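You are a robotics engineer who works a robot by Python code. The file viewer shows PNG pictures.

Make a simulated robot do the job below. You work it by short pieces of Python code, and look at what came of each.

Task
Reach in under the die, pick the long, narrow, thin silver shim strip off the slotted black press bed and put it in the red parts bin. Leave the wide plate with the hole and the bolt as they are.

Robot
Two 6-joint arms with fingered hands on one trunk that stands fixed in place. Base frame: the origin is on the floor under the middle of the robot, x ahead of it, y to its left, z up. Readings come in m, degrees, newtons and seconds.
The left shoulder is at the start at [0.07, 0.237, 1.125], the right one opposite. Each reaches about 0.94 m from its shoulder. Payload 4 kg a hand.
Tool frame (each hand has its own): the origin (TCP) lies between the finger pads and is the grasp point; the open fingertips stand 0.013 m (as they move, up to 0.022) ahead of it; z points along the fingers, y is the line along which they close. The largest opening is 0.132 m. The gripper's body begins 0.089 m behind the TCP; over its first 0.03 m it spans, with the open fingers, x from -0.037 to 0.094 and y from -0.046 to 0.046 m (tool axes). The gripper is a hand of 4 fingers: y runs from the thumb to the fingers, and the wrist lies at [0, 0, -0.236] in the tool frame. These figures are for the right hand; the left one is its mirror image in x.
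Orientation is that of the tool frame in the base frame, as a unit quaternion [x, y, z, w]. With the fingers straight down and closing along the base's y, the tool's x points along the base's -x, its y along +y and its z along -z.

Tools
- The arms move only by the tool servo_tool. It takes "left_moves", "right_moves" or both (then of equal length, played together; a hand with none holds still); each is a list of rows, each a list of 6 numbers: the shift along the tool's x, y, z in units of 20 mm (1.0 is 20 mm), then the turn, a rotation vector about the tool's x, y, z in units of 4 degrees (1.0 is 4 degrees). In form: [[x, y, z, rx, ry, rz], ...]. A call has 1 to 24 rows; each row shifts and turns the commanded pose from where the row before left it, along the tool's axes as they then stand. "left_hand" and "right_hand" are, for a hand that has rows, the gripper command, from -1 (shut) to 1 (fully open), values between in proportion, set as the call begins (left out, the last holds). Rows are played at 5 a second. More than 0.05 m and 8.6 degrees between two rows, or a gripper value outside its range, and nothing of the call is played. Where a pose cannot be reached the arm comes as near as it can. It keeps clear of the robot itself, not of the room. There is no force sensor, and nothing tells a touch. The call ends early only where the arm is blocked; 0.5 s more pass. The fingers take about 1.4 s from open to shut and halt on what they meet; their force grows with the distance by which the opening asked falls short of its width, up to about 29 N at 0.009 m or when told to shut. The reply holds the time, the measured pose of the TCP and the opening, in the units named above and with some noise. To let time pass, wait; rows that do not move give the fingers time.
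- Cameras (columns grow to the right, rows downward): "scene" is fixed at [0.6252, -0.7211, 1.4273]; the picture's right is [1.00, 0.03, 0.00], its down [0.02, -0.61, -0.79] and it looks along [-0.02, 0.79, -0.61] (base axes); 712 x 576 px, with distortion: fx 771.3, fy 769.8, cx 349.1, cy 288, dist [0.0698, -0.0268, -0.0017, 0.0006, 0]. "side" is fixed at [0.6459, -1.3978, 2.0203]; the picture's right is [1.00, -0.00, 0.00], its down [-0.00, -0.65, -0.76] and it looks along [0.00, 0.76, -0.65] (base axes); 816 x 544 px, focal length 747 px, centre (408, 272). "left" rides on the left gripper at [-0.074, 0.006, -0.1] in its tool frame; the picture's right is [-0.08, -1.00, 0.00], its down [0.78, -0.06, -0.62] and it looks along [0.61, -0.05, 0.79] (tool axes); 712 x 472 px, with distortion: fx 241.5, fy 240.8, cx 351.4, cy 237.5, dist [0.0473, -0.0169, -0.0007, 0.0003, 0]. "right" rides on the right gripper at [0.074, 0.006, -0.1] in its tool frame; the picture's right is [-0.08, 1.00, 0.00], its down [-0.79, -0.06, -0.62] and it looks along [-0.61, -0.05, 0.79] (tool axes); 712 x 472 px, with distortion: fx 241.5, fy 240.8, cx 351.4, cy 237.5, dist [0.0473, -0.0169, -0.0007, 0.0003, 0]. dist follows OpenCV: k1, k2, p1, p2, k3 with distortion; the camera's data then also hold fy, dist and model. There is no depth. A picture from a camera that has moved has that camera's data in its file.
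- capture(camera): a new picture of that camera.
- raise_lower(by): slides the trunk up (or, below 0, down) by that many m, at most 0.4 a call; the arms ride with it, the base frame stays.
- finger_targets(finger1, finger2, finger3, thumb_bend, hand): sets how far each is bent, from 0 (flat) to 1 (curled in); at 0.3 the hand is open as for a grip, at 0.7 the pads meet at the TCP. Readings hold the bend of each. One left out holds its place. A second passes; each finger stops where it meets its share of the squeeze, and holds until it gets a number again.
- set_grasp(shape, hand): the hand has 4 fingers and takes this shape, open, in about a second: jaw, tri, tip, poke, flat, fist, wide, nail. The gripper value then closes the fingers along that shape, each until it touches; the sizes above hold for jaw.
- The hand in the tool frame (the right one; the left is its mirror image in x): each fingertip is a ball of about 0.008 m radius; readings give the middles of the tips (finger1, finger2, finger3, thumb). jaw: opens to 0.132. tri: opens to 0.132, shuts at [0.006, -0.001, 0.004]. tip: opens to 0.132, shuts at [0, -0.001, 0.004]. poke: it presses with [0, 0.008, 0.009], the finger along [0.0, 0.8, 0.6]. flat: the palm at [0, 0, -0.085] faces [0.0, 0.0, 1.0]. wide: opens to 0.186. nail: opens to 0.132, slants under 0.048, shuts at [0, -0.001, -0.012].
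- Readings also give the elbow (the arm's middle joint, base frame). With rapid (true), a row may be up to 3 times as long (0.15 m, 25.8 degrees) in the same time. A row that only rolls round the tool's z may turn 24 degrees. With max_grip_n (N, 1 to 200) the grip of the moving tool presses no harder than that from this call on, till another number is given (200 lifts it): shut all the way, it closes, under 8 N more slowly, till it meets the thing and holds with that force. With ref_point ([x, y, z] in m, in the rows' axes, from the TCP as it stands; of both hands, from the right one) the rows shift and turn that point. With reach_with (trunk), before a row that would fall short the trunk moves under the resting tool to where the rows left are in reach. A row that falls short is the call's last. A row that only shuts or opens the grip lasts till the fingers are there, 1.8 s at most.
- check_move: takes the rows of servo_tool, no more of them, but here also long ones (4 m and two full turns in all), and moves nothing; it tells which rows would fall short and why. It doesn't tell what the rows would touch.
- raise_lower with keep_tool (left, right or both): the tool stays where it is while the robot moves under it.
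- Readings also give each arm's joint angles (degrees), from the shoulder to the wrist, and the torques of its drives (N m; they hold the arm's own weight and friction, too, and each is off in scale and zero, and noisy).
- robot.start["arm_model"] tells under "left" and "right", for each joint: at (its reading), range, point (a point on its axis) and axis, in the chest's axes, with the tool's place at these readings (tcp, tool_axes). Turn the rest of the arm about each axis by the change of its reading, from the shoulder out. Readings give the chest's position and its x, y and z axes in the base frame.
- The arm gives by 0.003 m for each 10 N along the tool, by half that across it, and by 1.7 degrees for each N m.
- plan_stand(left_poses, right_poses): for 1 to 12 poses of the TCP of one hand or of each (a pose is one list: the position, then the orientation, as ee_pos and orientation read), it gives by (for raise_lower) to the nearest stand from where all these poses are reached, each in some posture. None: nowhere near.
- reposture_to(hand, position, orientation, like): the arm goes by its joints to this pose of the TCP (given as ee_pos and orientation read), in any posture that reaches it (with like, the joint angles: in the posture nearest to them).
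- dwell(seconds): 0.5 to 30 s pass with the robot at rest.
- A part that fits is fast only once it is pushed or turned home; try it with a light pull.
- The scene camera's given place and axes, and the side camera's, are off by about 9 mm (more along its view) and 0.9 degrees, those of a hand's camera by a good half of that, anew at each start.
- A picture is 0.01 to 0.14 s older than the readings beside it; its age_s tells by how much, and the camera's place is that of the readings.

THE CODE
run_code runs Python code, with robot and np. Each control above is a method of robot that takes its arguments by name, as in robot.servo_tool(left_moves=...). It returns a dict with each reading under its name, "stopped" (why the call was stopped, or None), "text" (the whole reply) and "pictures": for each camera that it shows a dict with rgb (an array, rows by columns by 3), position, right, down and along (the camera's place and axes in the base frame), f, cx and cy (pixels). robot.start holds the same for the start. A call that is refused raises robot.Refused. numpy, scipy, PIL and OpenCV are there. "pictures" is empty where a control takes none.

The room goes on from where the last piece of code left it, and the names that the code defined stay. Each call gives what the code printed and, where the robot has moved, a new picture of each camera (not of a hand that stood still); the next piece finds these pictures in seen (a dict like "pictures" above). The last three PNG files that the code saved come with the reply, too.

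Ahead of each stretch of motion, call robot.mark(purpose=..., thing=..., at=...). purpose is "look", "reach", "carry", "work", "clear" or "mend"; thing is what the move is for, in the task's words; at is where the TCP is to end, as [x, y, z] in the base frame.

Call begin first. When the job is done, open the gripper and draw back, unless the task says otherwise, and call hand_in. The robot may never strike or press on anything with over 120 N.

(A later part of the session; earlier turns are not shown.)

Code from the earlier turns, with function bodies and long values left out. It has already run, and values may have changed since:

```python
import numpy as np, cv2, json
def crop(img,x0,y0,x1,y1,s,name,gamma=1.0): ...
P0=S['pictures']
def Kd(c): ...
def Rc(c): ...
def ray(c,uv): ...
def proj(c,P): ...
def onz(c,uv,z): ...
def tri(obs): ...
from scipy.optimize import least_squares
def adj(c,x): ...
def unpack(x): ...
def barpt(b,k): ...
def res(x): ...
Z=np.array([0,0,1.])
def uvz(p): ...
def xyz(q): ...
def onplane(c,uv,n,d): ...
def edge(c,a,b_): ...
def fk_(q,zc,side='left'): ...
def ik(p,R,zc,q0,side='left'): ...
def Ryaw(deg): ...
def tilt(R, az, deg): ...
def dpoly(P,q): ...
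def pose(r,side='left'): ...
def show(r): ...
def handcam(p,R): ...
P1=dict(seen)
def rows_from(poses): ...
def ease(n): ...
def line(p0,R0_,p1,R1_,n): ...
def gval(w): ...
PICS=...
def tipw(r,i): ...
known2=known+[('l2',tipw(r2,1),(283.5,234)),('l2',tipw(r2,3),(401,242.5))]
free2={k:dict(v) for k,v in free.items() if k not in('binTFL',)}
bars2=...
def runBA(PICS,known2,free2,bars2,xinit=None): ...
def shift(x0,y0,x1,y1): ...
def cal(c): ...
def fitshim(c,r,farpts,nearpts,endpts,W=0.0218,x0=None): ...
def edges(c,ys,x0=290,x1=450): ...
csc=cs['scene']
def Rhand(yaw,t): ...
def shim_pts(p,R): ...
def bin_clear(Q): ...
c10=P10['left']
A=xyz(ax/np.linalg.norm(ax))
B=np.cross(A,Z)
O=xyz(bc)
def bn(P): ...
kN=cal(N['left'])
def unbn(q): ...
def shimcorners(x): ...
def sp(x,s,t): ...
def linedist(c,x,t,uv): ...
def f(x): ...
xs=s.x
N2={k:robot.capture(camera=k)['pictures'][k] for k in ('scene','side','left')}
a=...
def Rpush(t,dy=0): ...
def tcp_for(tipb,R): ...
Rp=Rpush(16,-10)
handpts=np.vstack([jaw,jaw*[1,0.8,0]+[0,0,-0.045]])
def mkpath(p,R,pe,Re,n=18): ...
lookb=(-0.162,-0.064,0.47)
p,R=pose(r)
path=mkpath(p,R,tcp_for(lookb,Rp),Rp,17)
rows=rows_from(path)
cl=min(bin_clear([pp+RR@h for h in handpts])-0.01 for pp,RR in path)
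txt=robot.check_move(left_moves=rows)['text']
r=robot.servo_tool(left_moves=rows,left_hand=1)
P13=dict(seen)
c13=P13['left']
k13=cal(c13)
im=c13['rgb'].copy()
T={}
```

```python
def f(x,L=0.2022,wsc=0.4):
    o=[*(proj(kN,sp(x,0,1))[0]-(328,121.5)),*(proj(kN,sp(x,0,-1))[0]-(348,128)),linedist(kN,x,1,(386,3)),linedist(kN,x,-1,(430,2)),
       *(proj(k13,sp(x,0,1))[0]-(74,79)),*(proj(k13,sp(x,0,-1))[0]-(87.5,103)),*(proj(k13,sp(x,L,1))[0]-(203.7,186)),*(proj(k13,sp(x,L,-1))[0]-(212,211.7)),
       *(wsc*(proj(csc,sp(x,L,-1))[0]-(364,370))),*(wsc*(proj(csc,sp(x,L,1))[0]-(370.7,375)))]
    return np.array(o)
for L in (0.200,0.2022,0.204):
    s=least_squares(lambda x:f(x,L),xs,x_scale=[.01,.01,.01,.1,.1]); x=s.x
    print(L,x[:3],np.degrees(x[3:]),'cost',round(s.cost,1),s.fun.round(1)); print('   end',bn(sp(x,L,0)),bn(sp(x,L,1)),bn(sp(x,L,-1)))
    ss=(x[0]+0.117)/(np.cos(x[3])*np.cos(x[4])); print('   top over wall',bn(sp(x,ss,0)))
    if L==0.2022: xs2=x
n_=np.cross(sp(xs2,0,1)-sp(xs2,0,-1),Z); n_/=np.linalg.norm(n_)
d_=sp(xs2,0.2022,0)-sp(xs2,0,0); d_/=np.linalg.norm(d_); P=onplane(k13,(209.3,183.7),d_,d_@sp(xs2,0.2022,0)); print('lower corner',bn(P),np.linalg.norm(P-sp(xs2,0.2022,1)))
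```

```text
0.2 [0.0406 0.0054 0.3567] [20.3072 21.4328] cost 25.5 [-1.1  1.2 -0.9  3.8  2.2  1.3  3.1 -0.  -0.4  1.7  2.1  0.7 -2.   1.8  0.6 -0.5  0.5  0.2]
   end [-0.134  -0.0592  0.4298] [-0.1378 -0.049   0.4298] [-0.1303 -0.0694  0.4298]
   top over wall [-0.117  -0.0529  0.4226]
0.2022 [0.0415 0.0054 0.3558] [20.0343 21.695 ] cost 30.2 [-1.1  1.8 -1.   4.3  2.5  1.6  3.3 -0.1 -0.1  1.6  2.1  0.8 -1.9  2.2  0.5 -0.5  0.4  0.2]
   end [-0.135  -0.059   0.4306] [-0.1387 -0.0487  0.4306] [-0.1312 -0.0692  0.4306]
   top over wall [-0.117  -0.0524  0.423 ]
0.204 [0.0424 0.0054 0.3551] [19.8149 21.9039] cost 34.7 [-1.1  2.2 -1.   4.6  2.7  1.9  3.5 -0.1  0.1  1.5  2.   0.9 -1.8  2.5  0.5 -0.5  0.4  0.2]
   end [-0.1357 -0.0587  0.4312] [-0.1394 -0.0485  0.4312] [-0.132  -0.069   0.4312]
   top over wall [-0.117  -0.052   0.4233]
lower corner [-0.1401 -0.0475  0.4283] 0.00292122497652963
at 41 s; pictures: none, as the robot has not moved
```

```python
p,R=pose(r)
d=unbn((-0.157,-0.063,0.433))-tipw(r,2)
rows=[np.r_[R.T@(d*f_)/0.02,0,0,0].tolist() for f_ in (0.3,0.4,0.3)]
r=robot.servo_tool(left_moves=rows); show(r); print([bn(tipw(r,i)) for i in range(4)])
```

```text
stopped None t 42.0 pos [0.5765 0.2466 0.4175] uvz [0.2333 0.582  0.4175] width 0.1319 bend [0.3, 0.3, 0.3, 0.3]
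axes [[-0.698, 0.716, 0.003], [0.688, 0.669, 0.282], [0.2, 0.199, -0.959]] q [16.7, -6.0, 0.0, 96.4, -17.6, -100.9, 40.0] chest [0.0004, 0.0004, 0.8712]
tips [[-0.0226, 0.0738, 0.0052], [-0.0001, 0.0745, 0.0049], [0.0224, 0.0738, 0.005], [0.0, -0.0759, 0.0029]] tau [14.82, -0.82, -0.12, 7.76, 0.06, 0.42, -0.22]
[array([-0.1648, -0.0188,  0.4333]), array([-0.1603, -0.0409,  0.4338]), array([-0.1571, -0.0632,  0.4336]), array([-0.3029, -0.0662,  0.3933])]
at 42 s; pictures: scene, left, side
```

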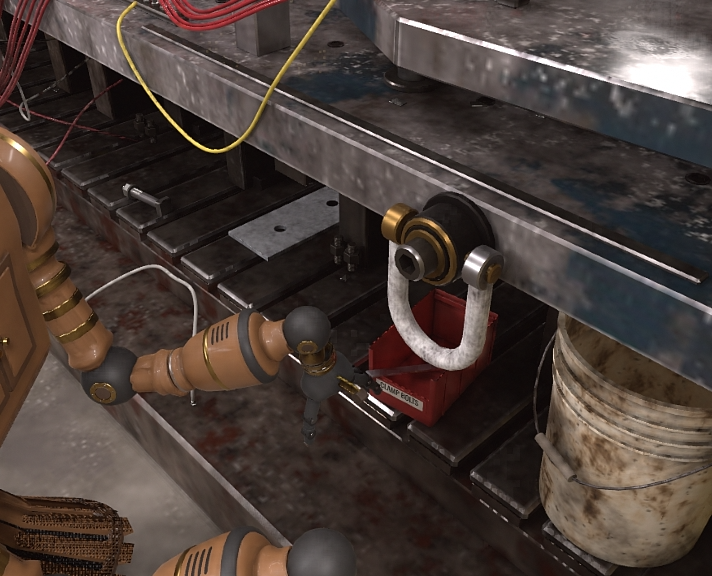

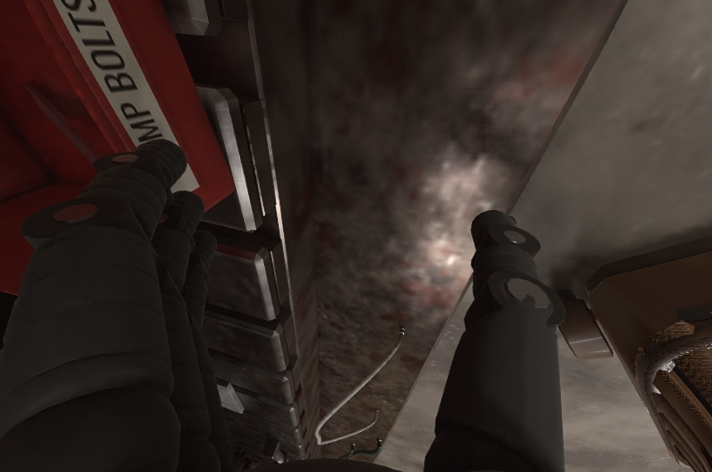

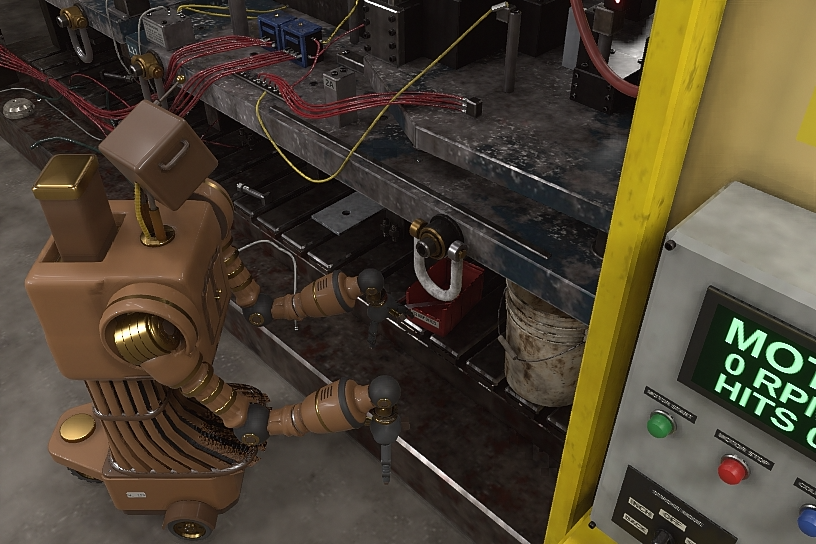

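```python
P14=dict(seen); r14=r; c14=P14['left']; k14=cal(c14)
im=c14['rgb'].copy()
crop(im,10,0,270,270,4.5,'a.png',0.5)
print('tips proj',proj(k14,[tipw(r,i) for i in range(4)]))
crop(P14['scene']['rgb'],335,350,435,430,11,'b.png',0.5)
# matches on the label between the two hand pictures
g13=cv2.cvtColor(c13['rgb'],cv2.COLOR_RGB2GRAY); g14=cv2.cvtColor(c14['rgb'],cv2.COLOR_RGB2GRAY)
ys,xs_=np.mgrid[0:1:1,0:1:1]
bb=np.linspace(-0.02,0.025,120); zz=np.linspace(0.378,0.422,110)
G=np.array([[ (b_,z_) for b_ in bb] for z_ in zz[::-1]]).reshape(-1,2)
def warp(k,g,aa):
    Pw=O*np.array([1,1,0])+A*aa+np.outer(G[:,0],B)+np.outer(G[:,1],Z); uv=proj(k,Pw).astype(np.float32).reshape(110,120,2)
    return cv2.remap(g.astype(np.float32),uv[...,0],uv[...,1],cv2.INTER_CUBIC)
for aa in np.arange(-0.128,-0.109,0.002):
    w1,w2=warp(k13,g13,aa),warp(k14,g14,aa); print(round(aa,3),round(np.corrcoef(w1.ravel(),w2.ravel())[0,1],3),end=' | ')
```

```text
tips proj [[155.3552 157.9588]
 [174.1805 206.3623]
 [191.9707 243.7788]
 [489.3339 227.5617]]
-0.128 0.279 | -0.126 0.326 | -0.124 0.376 | -0.122 0.426 | -0.12 0.497 | -0.118 0.58 | -0.116 0.641 | -0.114 0.658 | -0.112 0.638 | -0.11 0.577 |
at 42 s; pictures: a.png, b.png
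```

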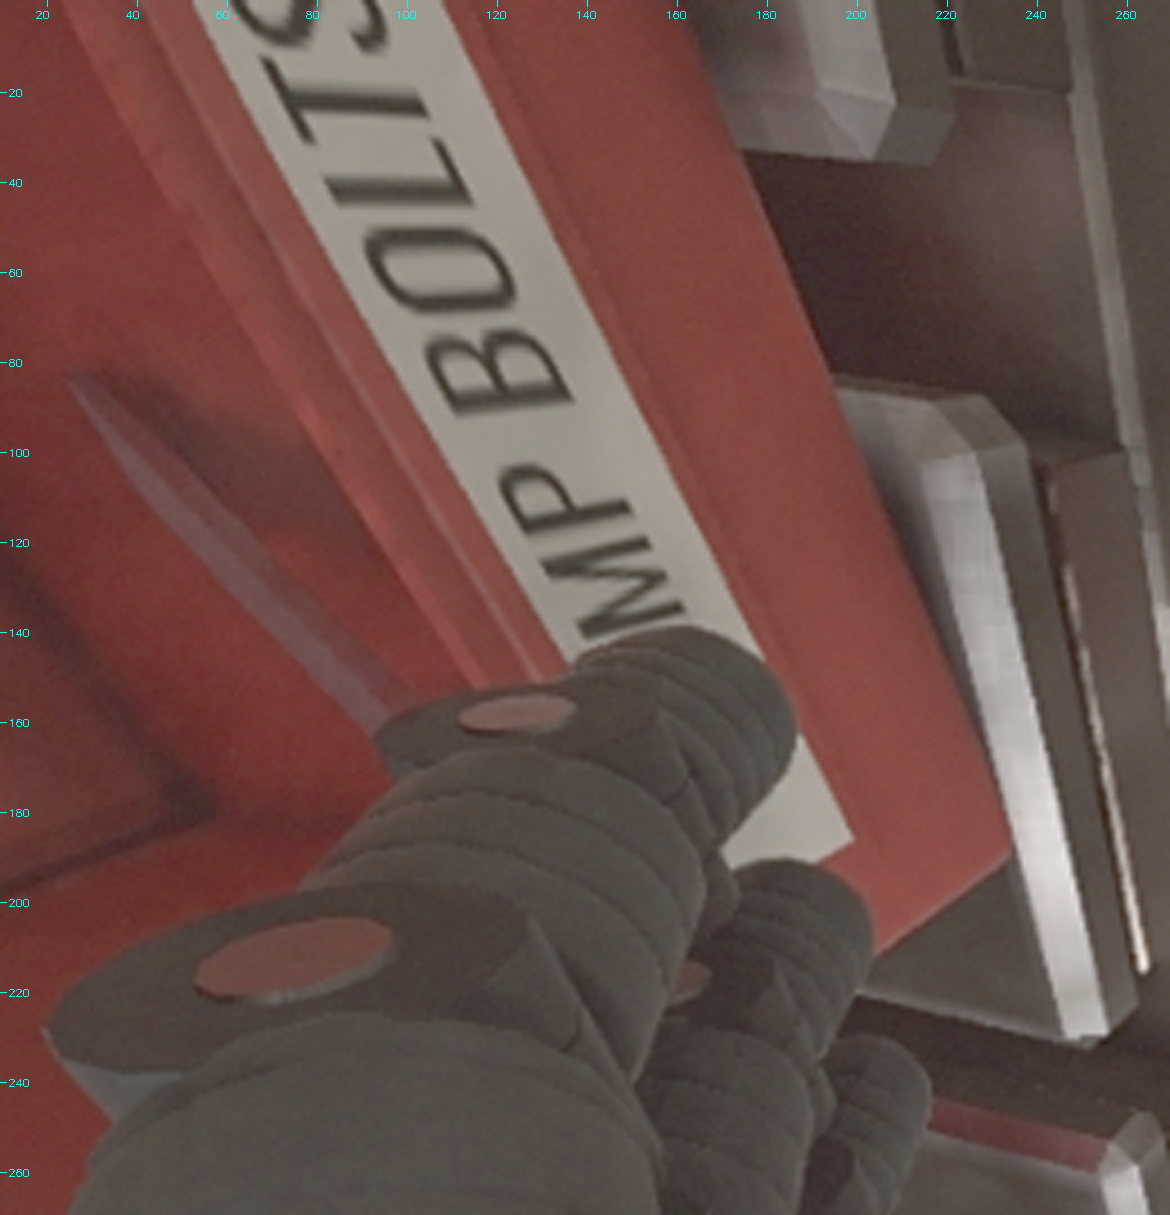

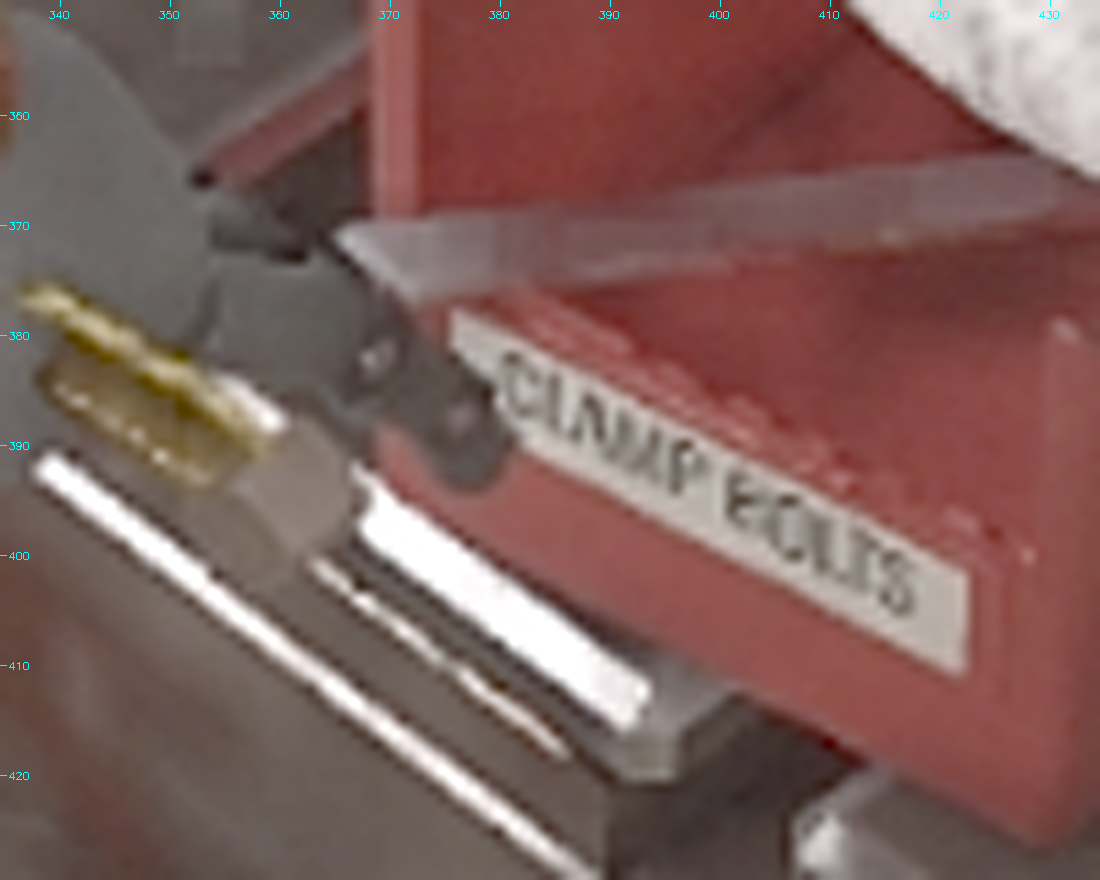

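```python
PICS['l10']=('left',c10); PICS['l13']=('left',c13); PICS['l14']=('left',c14)
known3=known2+[('l14',tipw(r14,0),(163.5,159)),('l14',tipw(r14,1),(184.5,207)),('l14',tipw(r14,2),(200.5,244)),('l14',tipw(r14,3),(492.5,230.5))]*3
free3={k:dict(v) for k,v in free2.items() if k not in ('binTBR','hex','stripR','upcorner','chipC')}
free3['wire2']['l13']=(402,315.5); free3['wire2']['l14']=(402,330.5)
free3['labBL']={'l13':(230.7,167),'l14':(199,186),'scene':(375.5,387)}
free3['Pfoot']={'l13':(194,97),'l14':(149,110.5)}
free3['Bcorner']={'l13':(187.5,82.5),'l14':(136.5,88.5)}
free3['bar2c']={'l13':(253,95),'l14':(227,100.5)}
free3['bar3c']={'l13':(242,29),'l14':(208.5,22)}
free3['endTR']={'l13':(203.7,186),'scene':(370.7,375)}
free3['farR']={'l13':(74,79),'l14':(25,83)}
bars3={k:dict(v) for k,v in bars2.items()}; bars3['l13']={(2,1):(248.5,96),(2,0):(268,210),(3,0):(235,27.5)}; bars3['l14']={(2,1):(220.5,101),(2,0):(250.5,229),(3,0):(200,20.5)}
cs3,b3,F3,off3=runBA(PICS,known3,free3,bars3); print()
for k in ('labBL','Pfoot','Bcorner','endTR','farR','bar2c'): print(k,bn(F3[k]))
# wall's top edge from two views
def edgeline(c,uv1,uv2):
    o,v1=ray(c,uv1);_,v2=ray(c,uv2); n=np.cross(v1,v2); n/=np.linalg.norm(n); return n,n@o
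for nm,e13,e14 in (('inner',[(115,20),(170.5,135)],[(33,17),(104,134)]),('outer',[(124,20),(178,135)],[(44,17),(112,134)])):
    n1,d1=edgeline(cs3['l13'],*e13); n2,d2=edgeline(cs3['l14'],*e14)
    print(nm,[bn(np.linalg.solve(np.array([n1,n2,B]),[d1,d2,O@B+b_])) for b_ in (0.01,-0.02)])
```

```text
cost 71.63803768325522 bars [-0.1525  0.6958  0.3462] -45.175759907566594 [0.1523 0.1113]
[[-0.0023  0.0028 -0.0076  0.011   0.002   0.0035]
 [-0.0077  0.0049  0.0035  0.0057 -0.0016  0.0058]
 [ 0.003   0.004   0.0073 -0.0016  0.0096  0.0054]
 [ 0.0004  0.002   0.004  -0.0014  0.      0.0089]]
binBR [0.3393 0.7179 0.3565] [0.002  0.0062 0.0063] {'scene': [0.2, 0.2], 'side': [-0.1, 0.1], 'right': [0.2, 0.0]}
labBR [0.3207 0.7116 0.3872] [0.0018 0.0062 0.0059] {'scene': [0.1, 0.3], 'side': [0.1, 0.0], 'right': [0.2, 0.0]}
labTR [0.3222 0.7098 0.4129] [0.0018 0.0059 0.0055] {'scene': [0.1, -0.1], 'side': [-0.2, 0.2], 'right': [0.0, -0.0]}
binTFR [0.3336 0.7177 0.4728] [0.0019 0.0058 0.0047] {'scene': [-0.3, -0.8], 'side': [-0.5, -0.8], 'right': [-0.8, 0.1]}
plateL [-0.4559  0.8379  0.3618] [0.0022 0.0026 0.0014] {'scene': [0.1, -0.3], 'side': [0.2, -0.3], 'l2': [-0.4, 0.6], 'l3': [0.2, -0.9], 'l4': [0.4, 0.0]}
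plateR [-0.2967  0.8377  0.361 ] [0.0022 0.0026 0.0013] {'scene': [-0.0, -1.6], 'side': [0.8, -0.7], 'l2': [-0.8, 1.8], 'l3': [0.1, -1.2], 'l4': [1.1, -0.2]}
hole [-0.3779  0.9435  0.3612] [0.0022 0.0033 0.0015] {'scene': [0.5, -0.1], 'side': [0.2, 0.1], 'l2': [0.1, 0.8], 'l3': [0.8, -0.6], 'l4': [-0.5, 0.2]}
shimFL [-0.0791  0.8156  0.353 ] [0.0018 0.0024 0.0028] {'scene': [0.2, 0.1], 'side': [-0.2, -0.1], 'l2': [0.0, 0.0]}
shimBL [-0.0801  0.8385  0.3518] [0.0018 0.0029 0.0032] {'scene': [0.2, 0.3], 'side': [-0.1, -0.1], 'l2': [-0.0, 0.1]}
wire [-0.6169  0.4956  0.2049] [0.0028 0.0037 0.0029] {'scene': [0.0, -0.4], 'side': [-0.1, 0.3], 'l2': [0.1, -0.2]}
wire2 [-0.1518  0.5036  0.2055] [0.0011 0.0012 0.0014] {'scene': [-0.1, 0.1], 'side': [0.0, -0.4], 'left': [0.5, 0.9], 'l1': [-0.2, 0.1], 'l2': [0.6, 1.4], 'l3': [0.1, -0.5], 'l13': [-0.5, -0.4], 'l14': [-1.0, -1.3]}
chipA [-0.104   0.9187  0.3537] [0.0012 0.0023 0.0016] {'l2': [-0.3, 0.2], 'l3': [0.0, -0.7], 'l4': [0.2, 0.4]}
chipB [-0.119   0.916   0.3535] [0.0014 0.0024 0.0016] {'l2': [-0.4, 0.1], 'l3': [0.1, -0.3], 'l4': [0.1, 0.2]}
s2B [-0.1008  0.8963  0.3563] [0.0016 0.0023 0.0016] {'l3': [-0.0, -0.3], 'l4': [0.0, 0.3]}
s2F [-0.1     0.8748  0.3566] [0.0018 0.002  0.0016] {'l3': [-0.0, -0.2], 'l4': [0.0, 0.2]}
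labBL [0.2166 0.6942 0.3863] [0.0016 0.0059 0.0049] {'l13': [1.1, 1.1], 'l14': [-0.5, -0.8], 'scene': [0.3, -0.3]}
Pfoot [0.2594 0.7186 0.3796] [0.0025 0.0039 0.0039] {'l13': [0.1, 6.2], 'l14': [-0.1, -1.2]}
Bcorner [0.272  0.7129 0.3861] [0.0023 0.0032 0.0033] {'l13': [0.0, 2.2], 'l14': [-0.0, -1.0]}
bar2c [0.2595 0.7054 0.325 ] [0.0036 0.0062 0.0091] {'l13': [0.1, 1.2], 'l14': [-0.1, -0.8]}
bar3c [0.3044 0.7044 0.3266] [0.004  0.0038 0.0071] {'l13': [-0.1, 0.7], 'l14': [0.1, -0.5]}
endTR [0.2337 0.6631 0.4464] [0.0018 0.0076 0.0061] {'l13': [-0.1, 0.2], 'scene': [0.3, 1.1]}
farR [0.2572 0.8771 0.3509] [0.0048 0.0062 0.0042] {'l13': [0.0, 0.5], 'l14': [-0.0, -0.4]}
scene [-0.   0.5]; side [-0.2  0.3]; scene [-0.  -0.9]; side [-0.2  0.5]; scene [-1.1  2.7]; side [-0.1  2. ]; side [-0.2  0.1]; scene [-0.   1.3]; scene [0.1 1.2]; l2 [3.3 3.3]; l2 [3.9 0.7]; l14 [0.9 1. ]; l14 [-2.6  0.3]; l14 [-1.8 -0. ]; l14 [-0.5 -2.8]; l14 [0.9 1. ]; l14 [-2.6  0.3]; l14 [-1.8 -0. ]; l14 [-0.5 -2.8]; l14 [0.9 1. ]; l14 [-2.6  0.3]; l14 [-1.8 -0. ]; l14 [-0.5 -2.8]; 
labBL [-0.1187 -0.0521  0.3863]
Pfoot [-0.1014 -0.006   0.3796]
Bcorner [-0.109   0.0055  0.3861]
endTR [-0.1521 -0.0403  0.4464]
farR [0.0554 0.0172 0.3509]
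bar2c [-0.1145 -0.008   0.325 ]
inner [array([-0.1067,  0.01  ,  0.4137]), array([-0.1046, -0.02  ,  0.4123])]
outer [array([-0.1126,  0.01  ,  0.4135]), array([-0.1128, -0.02  ,  0.414 ])]
at 42 s; pictures: none, as the robot has not moved
```

```python
p,R=pose(r)
way=[bn(tipw(r,2)),(-0.141,-0.058,0.430),(-0.121,-0.052,0.4253),(-0.098,-0.044,0.4253)]
rows=[np.r_[R.T@(unbn(b_)-unbn(a_))/0.02,0,0,0].tolist() for a_,b_ in zip(way[:-1],way[1:])]
r=robot.servo_tool(left_moves=rows); show(r); print([bn(tipw(r,i)) for i in range(4)])
N3={k:robot.capture(camera=k)['pictures'][k] for k in ('scene','side','left')}
crop(N3['scene']['rgb'],340,290,510,440,6,'a.png',0.55)
crop(N3['left']['rgb'],0,0,360,330,3,'b.png',0.5)
```

```text
stopped None t 43.8 pos [0.6262 0.283  0.4076] uvz [0.2427 0.6429 0.4076] width 0.1319 bend [0.3, 0.3, 0.3, 0.3]
axes [[-0.698, 0.716, 0.003], [0.688, 0.669, 0.282], [0.2, 0.199, -0.959]] q [24.2, -0.1, 0.0, 84.2, -11.4, -96.4, 41.6] chest [0.0004, 0.0004, 0.8712]
tips [[-0.0226, 0.0738, 0.0052], [-0.0001, 0.0745, 0.0049], [0.0224, 0.0738, 0.005], [0.0, -0.0759, 0.0029]] tau [17.77, 1.04, -0.53, 7.18, 0.06, 0.41, -0.21]
[array([-0.1062,  0.0002,  0.4234]), array([-0.1017, -0.0219,  0.4239]), array([-0.0985, -0.0441,  0.4237]), array([-0.2443, -0.0471,  0.3834])]
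at 44 s; pictures: scene, left, side, a.png, b.png
```

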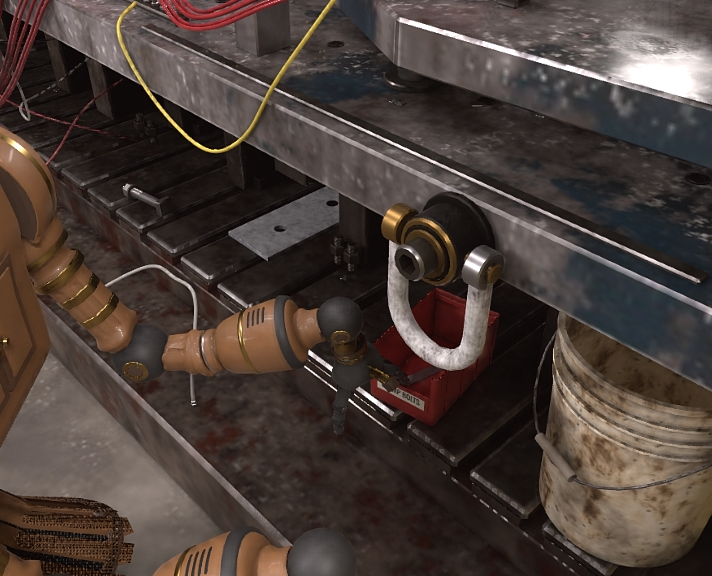

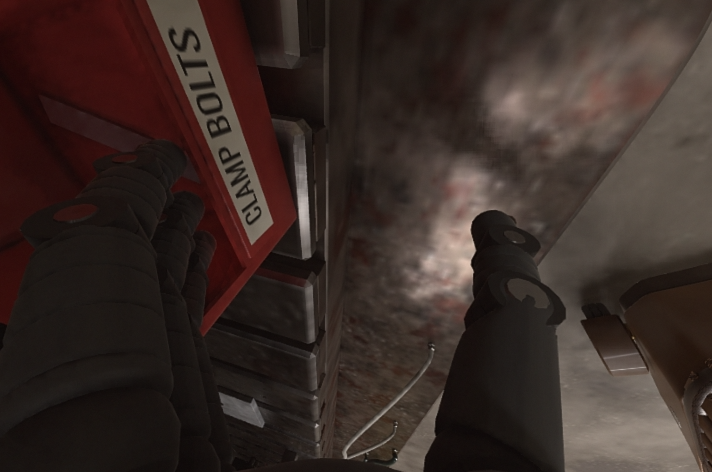

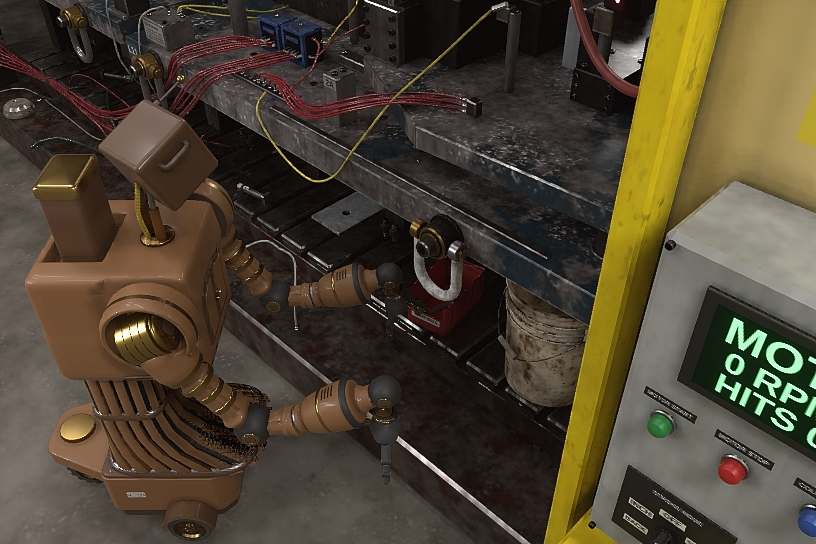

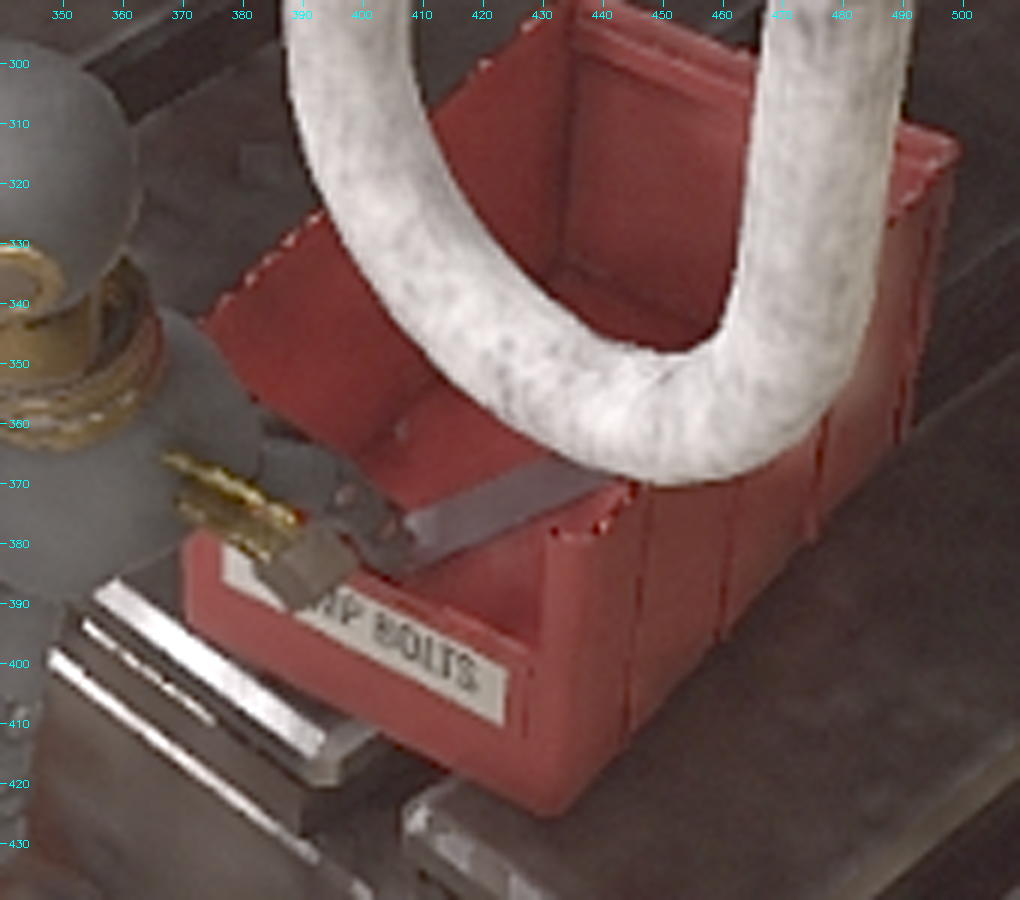

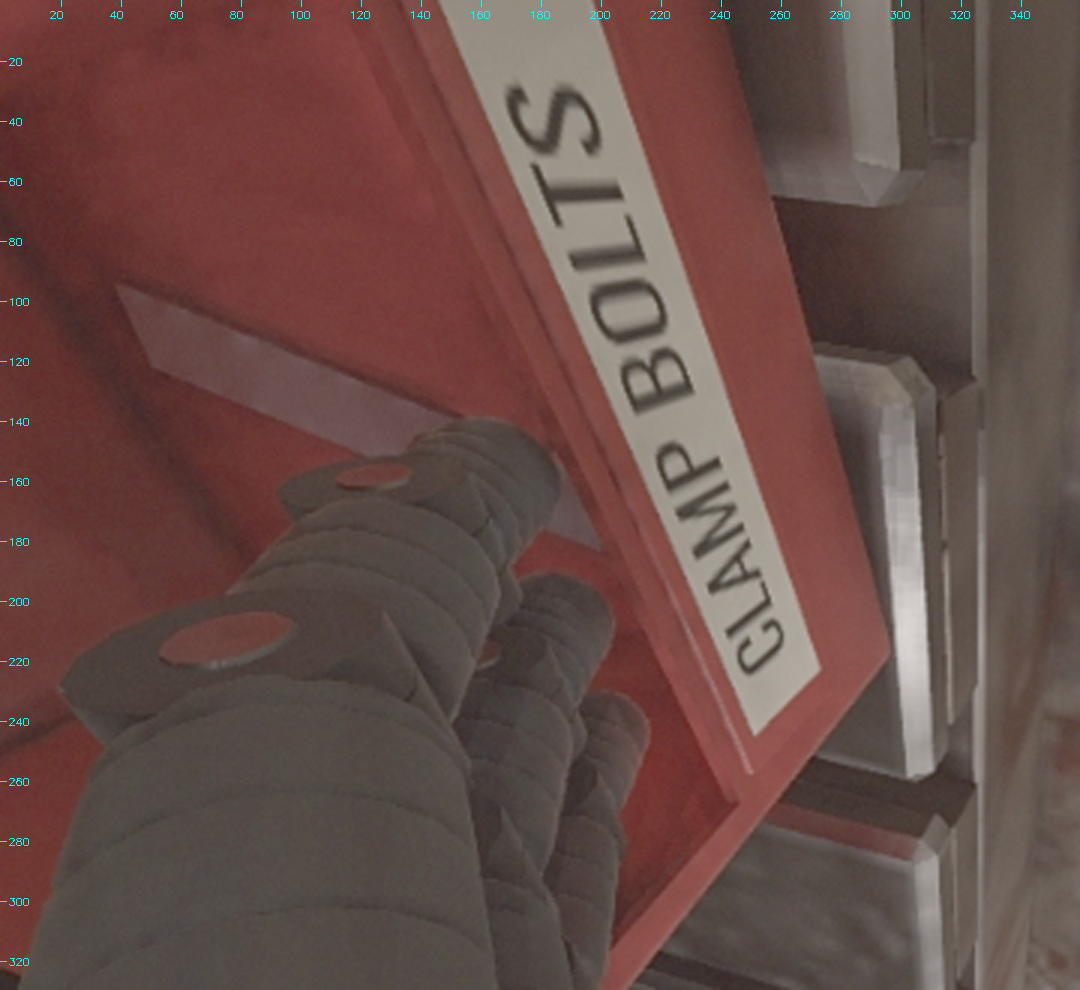

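```python
p,R=pose(r)
way=[bn(tipw(r,2)),(-0.099,-0.044,0.438),(-0.112,-0.044,0.456),(-0.137,-0.047,0.470),(-0.168,-0.060,0.480),(-0.198,-0.082,0.487),(-0.222,-0.106,0.492),(-0.238,-0.124,0.495),(-0.245,-0.132,0.496)]
rows=[np.r_[R.T@(unbn(b_)-unbn(a_))/0.02,0,0,0].tolist() for a_,b_ in zip(way[:-1],way[1:])]
pe=p+unbn(way[-1])-unbn(way[0]); q,e=ik(pe,R,0.871,r['left_joint angles']); print(pe,q.round(0),e,fk_(q,0.871)[2][3])
txt=robot.check_move(left_moves=rows)['text']; print(txt)
assert 'every row is in reach' in txt
robot.mark(purpose='clear',thing='red parts bin',at=pe.tolist())
r=robot.servo_tool(left_moves=rows,left_hand=1); show(r)
N4={k:robot.capture(camera=k)['pictures'][k] for k in ('scene','side','left')}
a=np.hstack([P0['scene']['rgb'][160:440,110:510],N4['scene']['rgb'][160:440,110:510]])
crop(a,0,0,800,280,2,'a.png',0.65)
crop(N4['scene']['rgb'],350,275,510,435,6,'b.png',0.55)
crop(N4['side']['rgb'],200,160,520,350,4,'c.png',0.6)
```

```text
[0.4692 0.2155 0.4799] [   5.  -19.    0.  122.  -33. -110.   28.] 1.6241057372106796e-08 [0.1283 0.117  0.5371]
left hand would fall short: row 5, 6, 7, 8 (row 5: the arm would meet the robot's body; short by 0.027 m and 0.0 degrees; the last pose is in reach with the trunk moved by 0.25 m; with reach_with the robot looks for a place from which the rows are in reach)
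left fingertips at the last pose, as now bent (base frame): [[0.538, 0.25, 0.497], [0.522, 0.266, 0.497], [0.506, 0.283, 0.497], [0.418, 0.165, 0.457]]
Traceback (most recent call last):
  File "code54", line 7, in <module>
    assert 'every row is in reach' in txt
           ^^^^^^^^^^^^^^^^^^^^^^^^^^^^^^
AssertionError
at 44 s; pictures: scene, side
```

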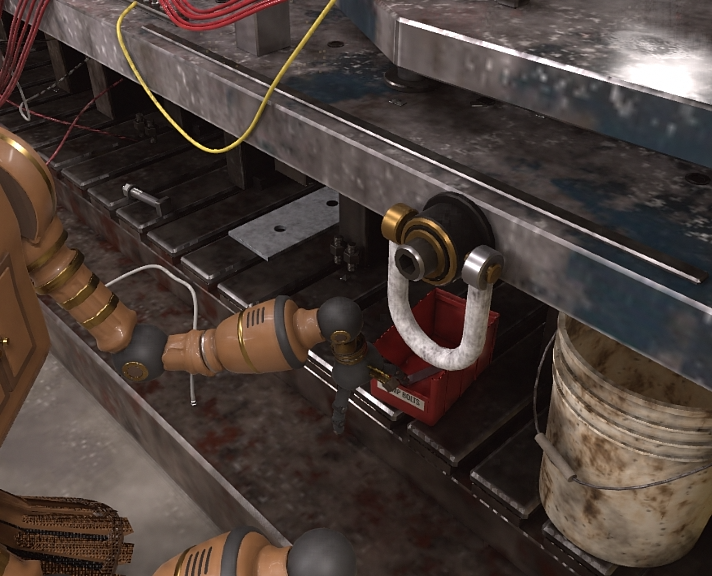

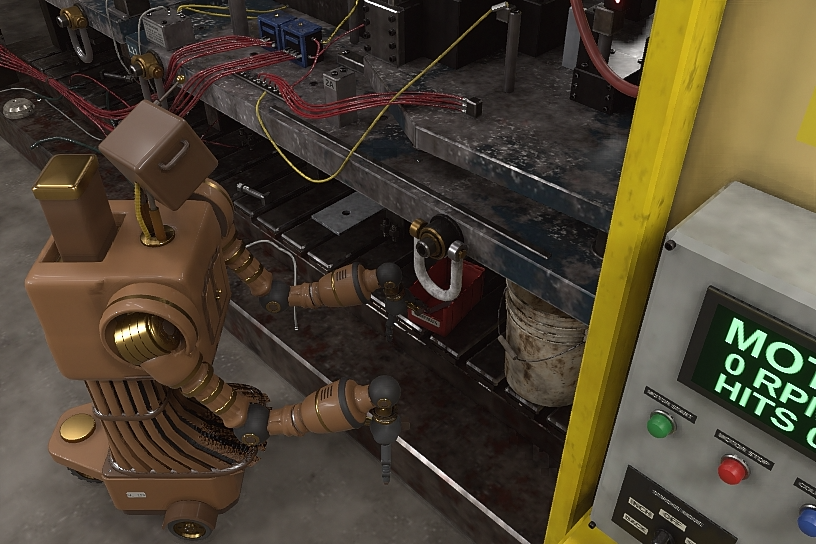

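```python
way=[bn(tipw(r,2)),(-0.099,-0.044,0.438),(-0.112,-0.044,0.456),(-0.135,-0.048,0.470),(-0.156,-0.068,0.479),(-0.170,-0.100,0.484),(-0.180,-0.137,0.487),(-0.187,-0.175,0.489),(-0.192,-0.210,0.490),(-0.195,-0.236,0.490),(-0.196,-0.248,0.490)]
rows=[np.r_[R.T@(unbn(b_)-unbn(a_))/0.02,0,0,0].tolist() for a_,b_ in zip(way[:-1],way[1:])]
q=r['left_joint angles']
for w in way:
    pe=p+unbn(w)-unbn(way[0]); q,e=ik(pe,R,0.871,q); print(pe,q.round(0),round(e,4),fk_(q,0.871)[2][3].round(2),round(bin_clear([pe+R@h for h in handpts])-0.009,3))
txt=robot.check_move(left_moves=rows)['text']; print(txt)
if 'every row is in reach' in txt:
    robot.mark(purpose='clear',thing='red parts bin',at=pe.tolist())
    r=robot.servo_tool(left_moves=rows,left_hand=1); show(r)
    N4={k:robot.capture(camera=k)['pictures'][k] for k in ('scene','side','left')}
    a=np.hstack([P1['scene']['rgb'][160:440,110:510],N4['scene']['rgb'][160:440,110:510]])
    crop(a,0,0,800,280,2,'a.png',0.65)
    crop(N4['scene']['rgb'],350,275,510,435,6,'b.png',0.55)
    crop(N4['side']['rgb'],200,160,520,350,4,'c.png',0.6)
```

```text
[0.6262 0.283  0.4076] [ 24.  -0.   0.  84. -12. -96.  42.] 0.0 [0.24 0.24 0.56] 0.013
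[0.626  0.2825 0.4219] [ 25.  -0.   0.  86. -12. -98.  41.] 0.0 [0.25 0.24 0.56] 0.014
[0.6184 0.2719 0.4399] [  24.   -2.    0.   89.  -13. -102.   41.] 0.0 [0.25 0.23 0.56] 0.017
[0.6017 0.2556 0.4539] [  23.   -4.    0.   94.  -16. -105.   40.] 0.0 [0.24 0.21 0.55] 0.017
[0.5732 0.2503 0.4629] [  19.   -6.    0.  101.  -18. -108.   38.] 0.0 [0.22 0.2  0.54] 0.026
[0.5391 0.2576 0.4679] [  14.   -5.    0.  109.  -18. -111.   37.] 0.0 [0.19 0.2  0.53] 0.045
[0.5032 0.2712 0.4709] [  10.   -3.    0.  116.  -16. -113.   37.] 0.0 [0.16 0.22 0.52] 0.062
[0.4683 0.2877 0.4729] [   5.    1.    0.  123.  -12. -115.   38.] 0.0007 [0.13 0.24 0.52] 0.087
[0.437  0.3041 0.4739] [  -1.    7.    0.  128.   -6. -115.   42.] 0.004 [0.1  0.28 0.51] 0.115
[0.4141 0.3169 0.4739] [  -5.   13.    0.  132.    1. -115.   47.] 0.0039 [0.07 0.32 0.52] 0.137
[0.4038 0.3231 0.4739] [  -6.   16.    0.  133.    4. -115.   50.] 0.0028 [0.06 0.34 0.53] 0.147
every row is in reach
left fingertips at the last pose, as now bent (base frame): [[0.473, 0.357, 0.49], [0.457, 0.374, 0.49], [0.44, 0.39, 0.49], [0.353, 0.273, 0.45]]
stopped None t 46.8 pos [0.4035 0.3238 0.4747] uvz [0.0564 0.5143 0.4747] width 0.1319 bend [0.3, 0.3, 0.3, 0.3]
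axes [[-0.694, 0.72, -0.002], [0.69, 0.666, 0.283], [0.205, 0.195, -0.959]] q [-5.9, 15.9, 0.0, 133.3, 4.3, -115.5, 49.5] chest [0.0003, 0.0005, 0.8712]
tips [[-0.0226, 0.0738, 0.0052], [-0.0001, 0.0745, 0.0049], [0.0224, 0.0738, 0.005], [0.0, -0.0759, 0.0029]] tau [7.12, 4.92, -0.21, 6.46, 0.06, 0.24, -0.17]
at 47 s; pictures: scene, left, side, a.png, b.png, c.png
```

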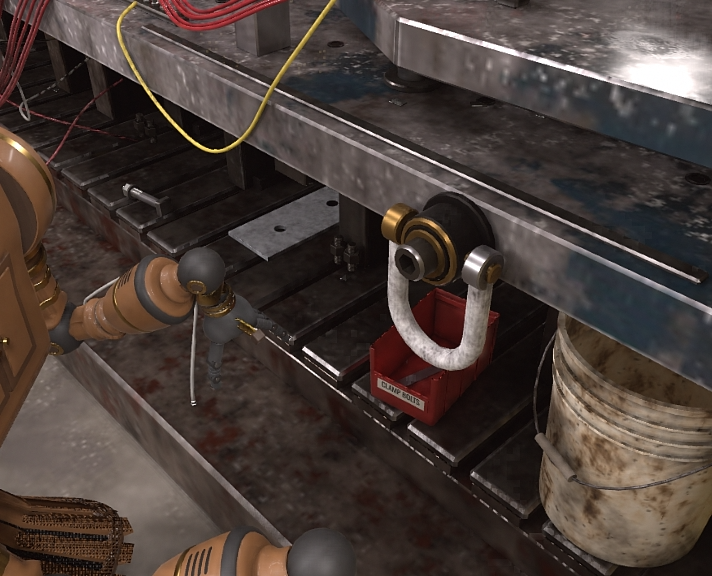

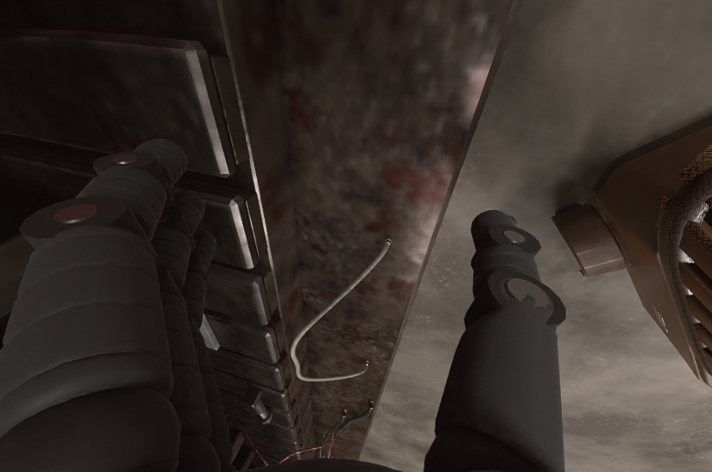

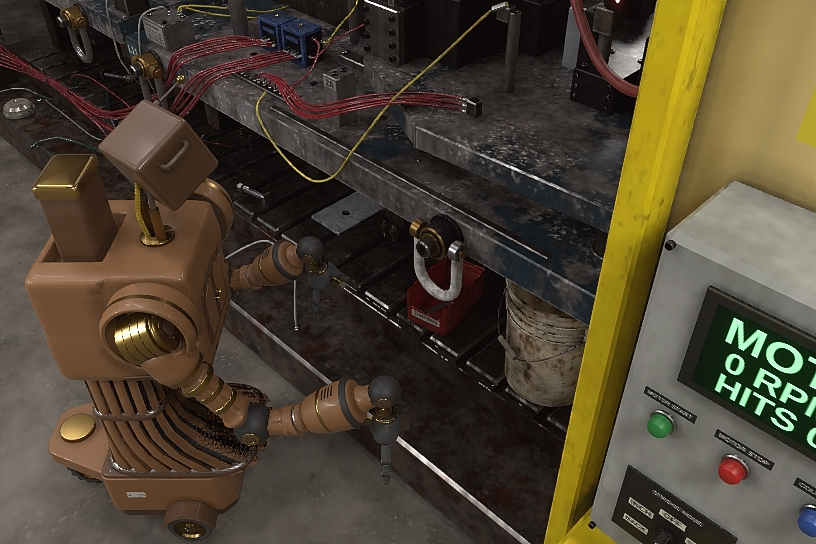

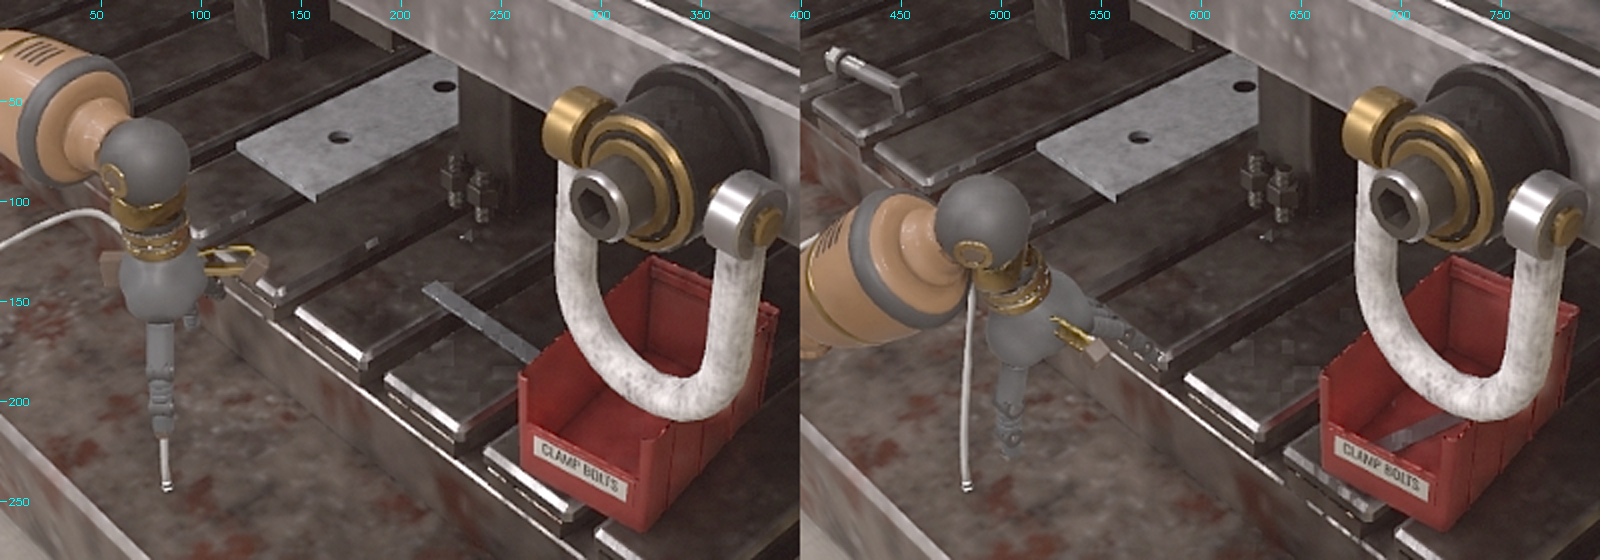

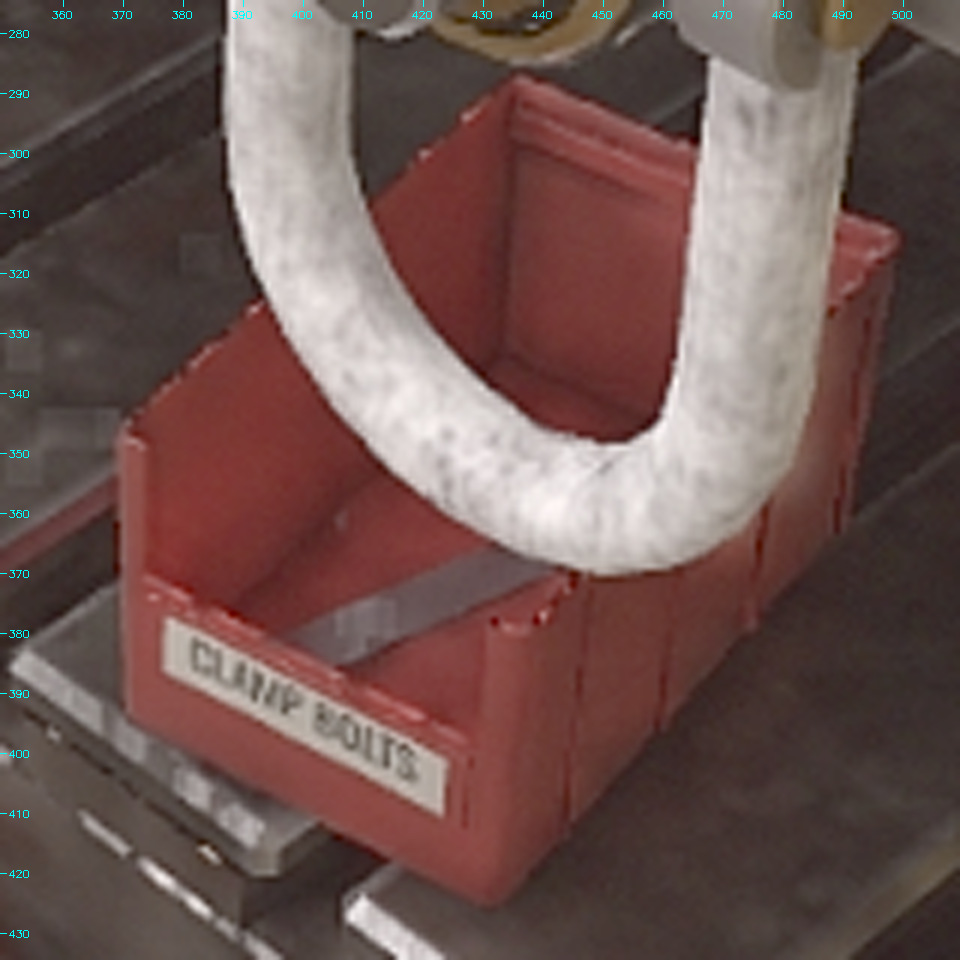

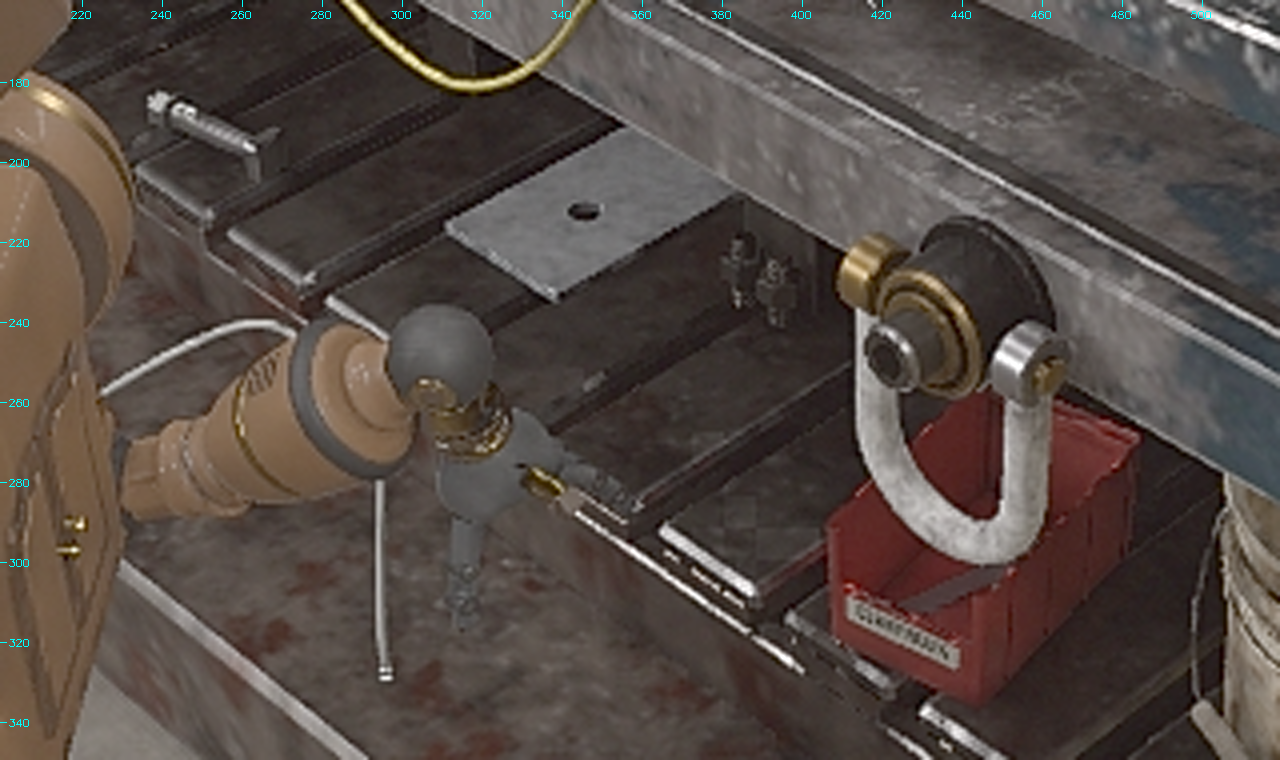

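Request:
hand_in()

```text
Handed in.
```

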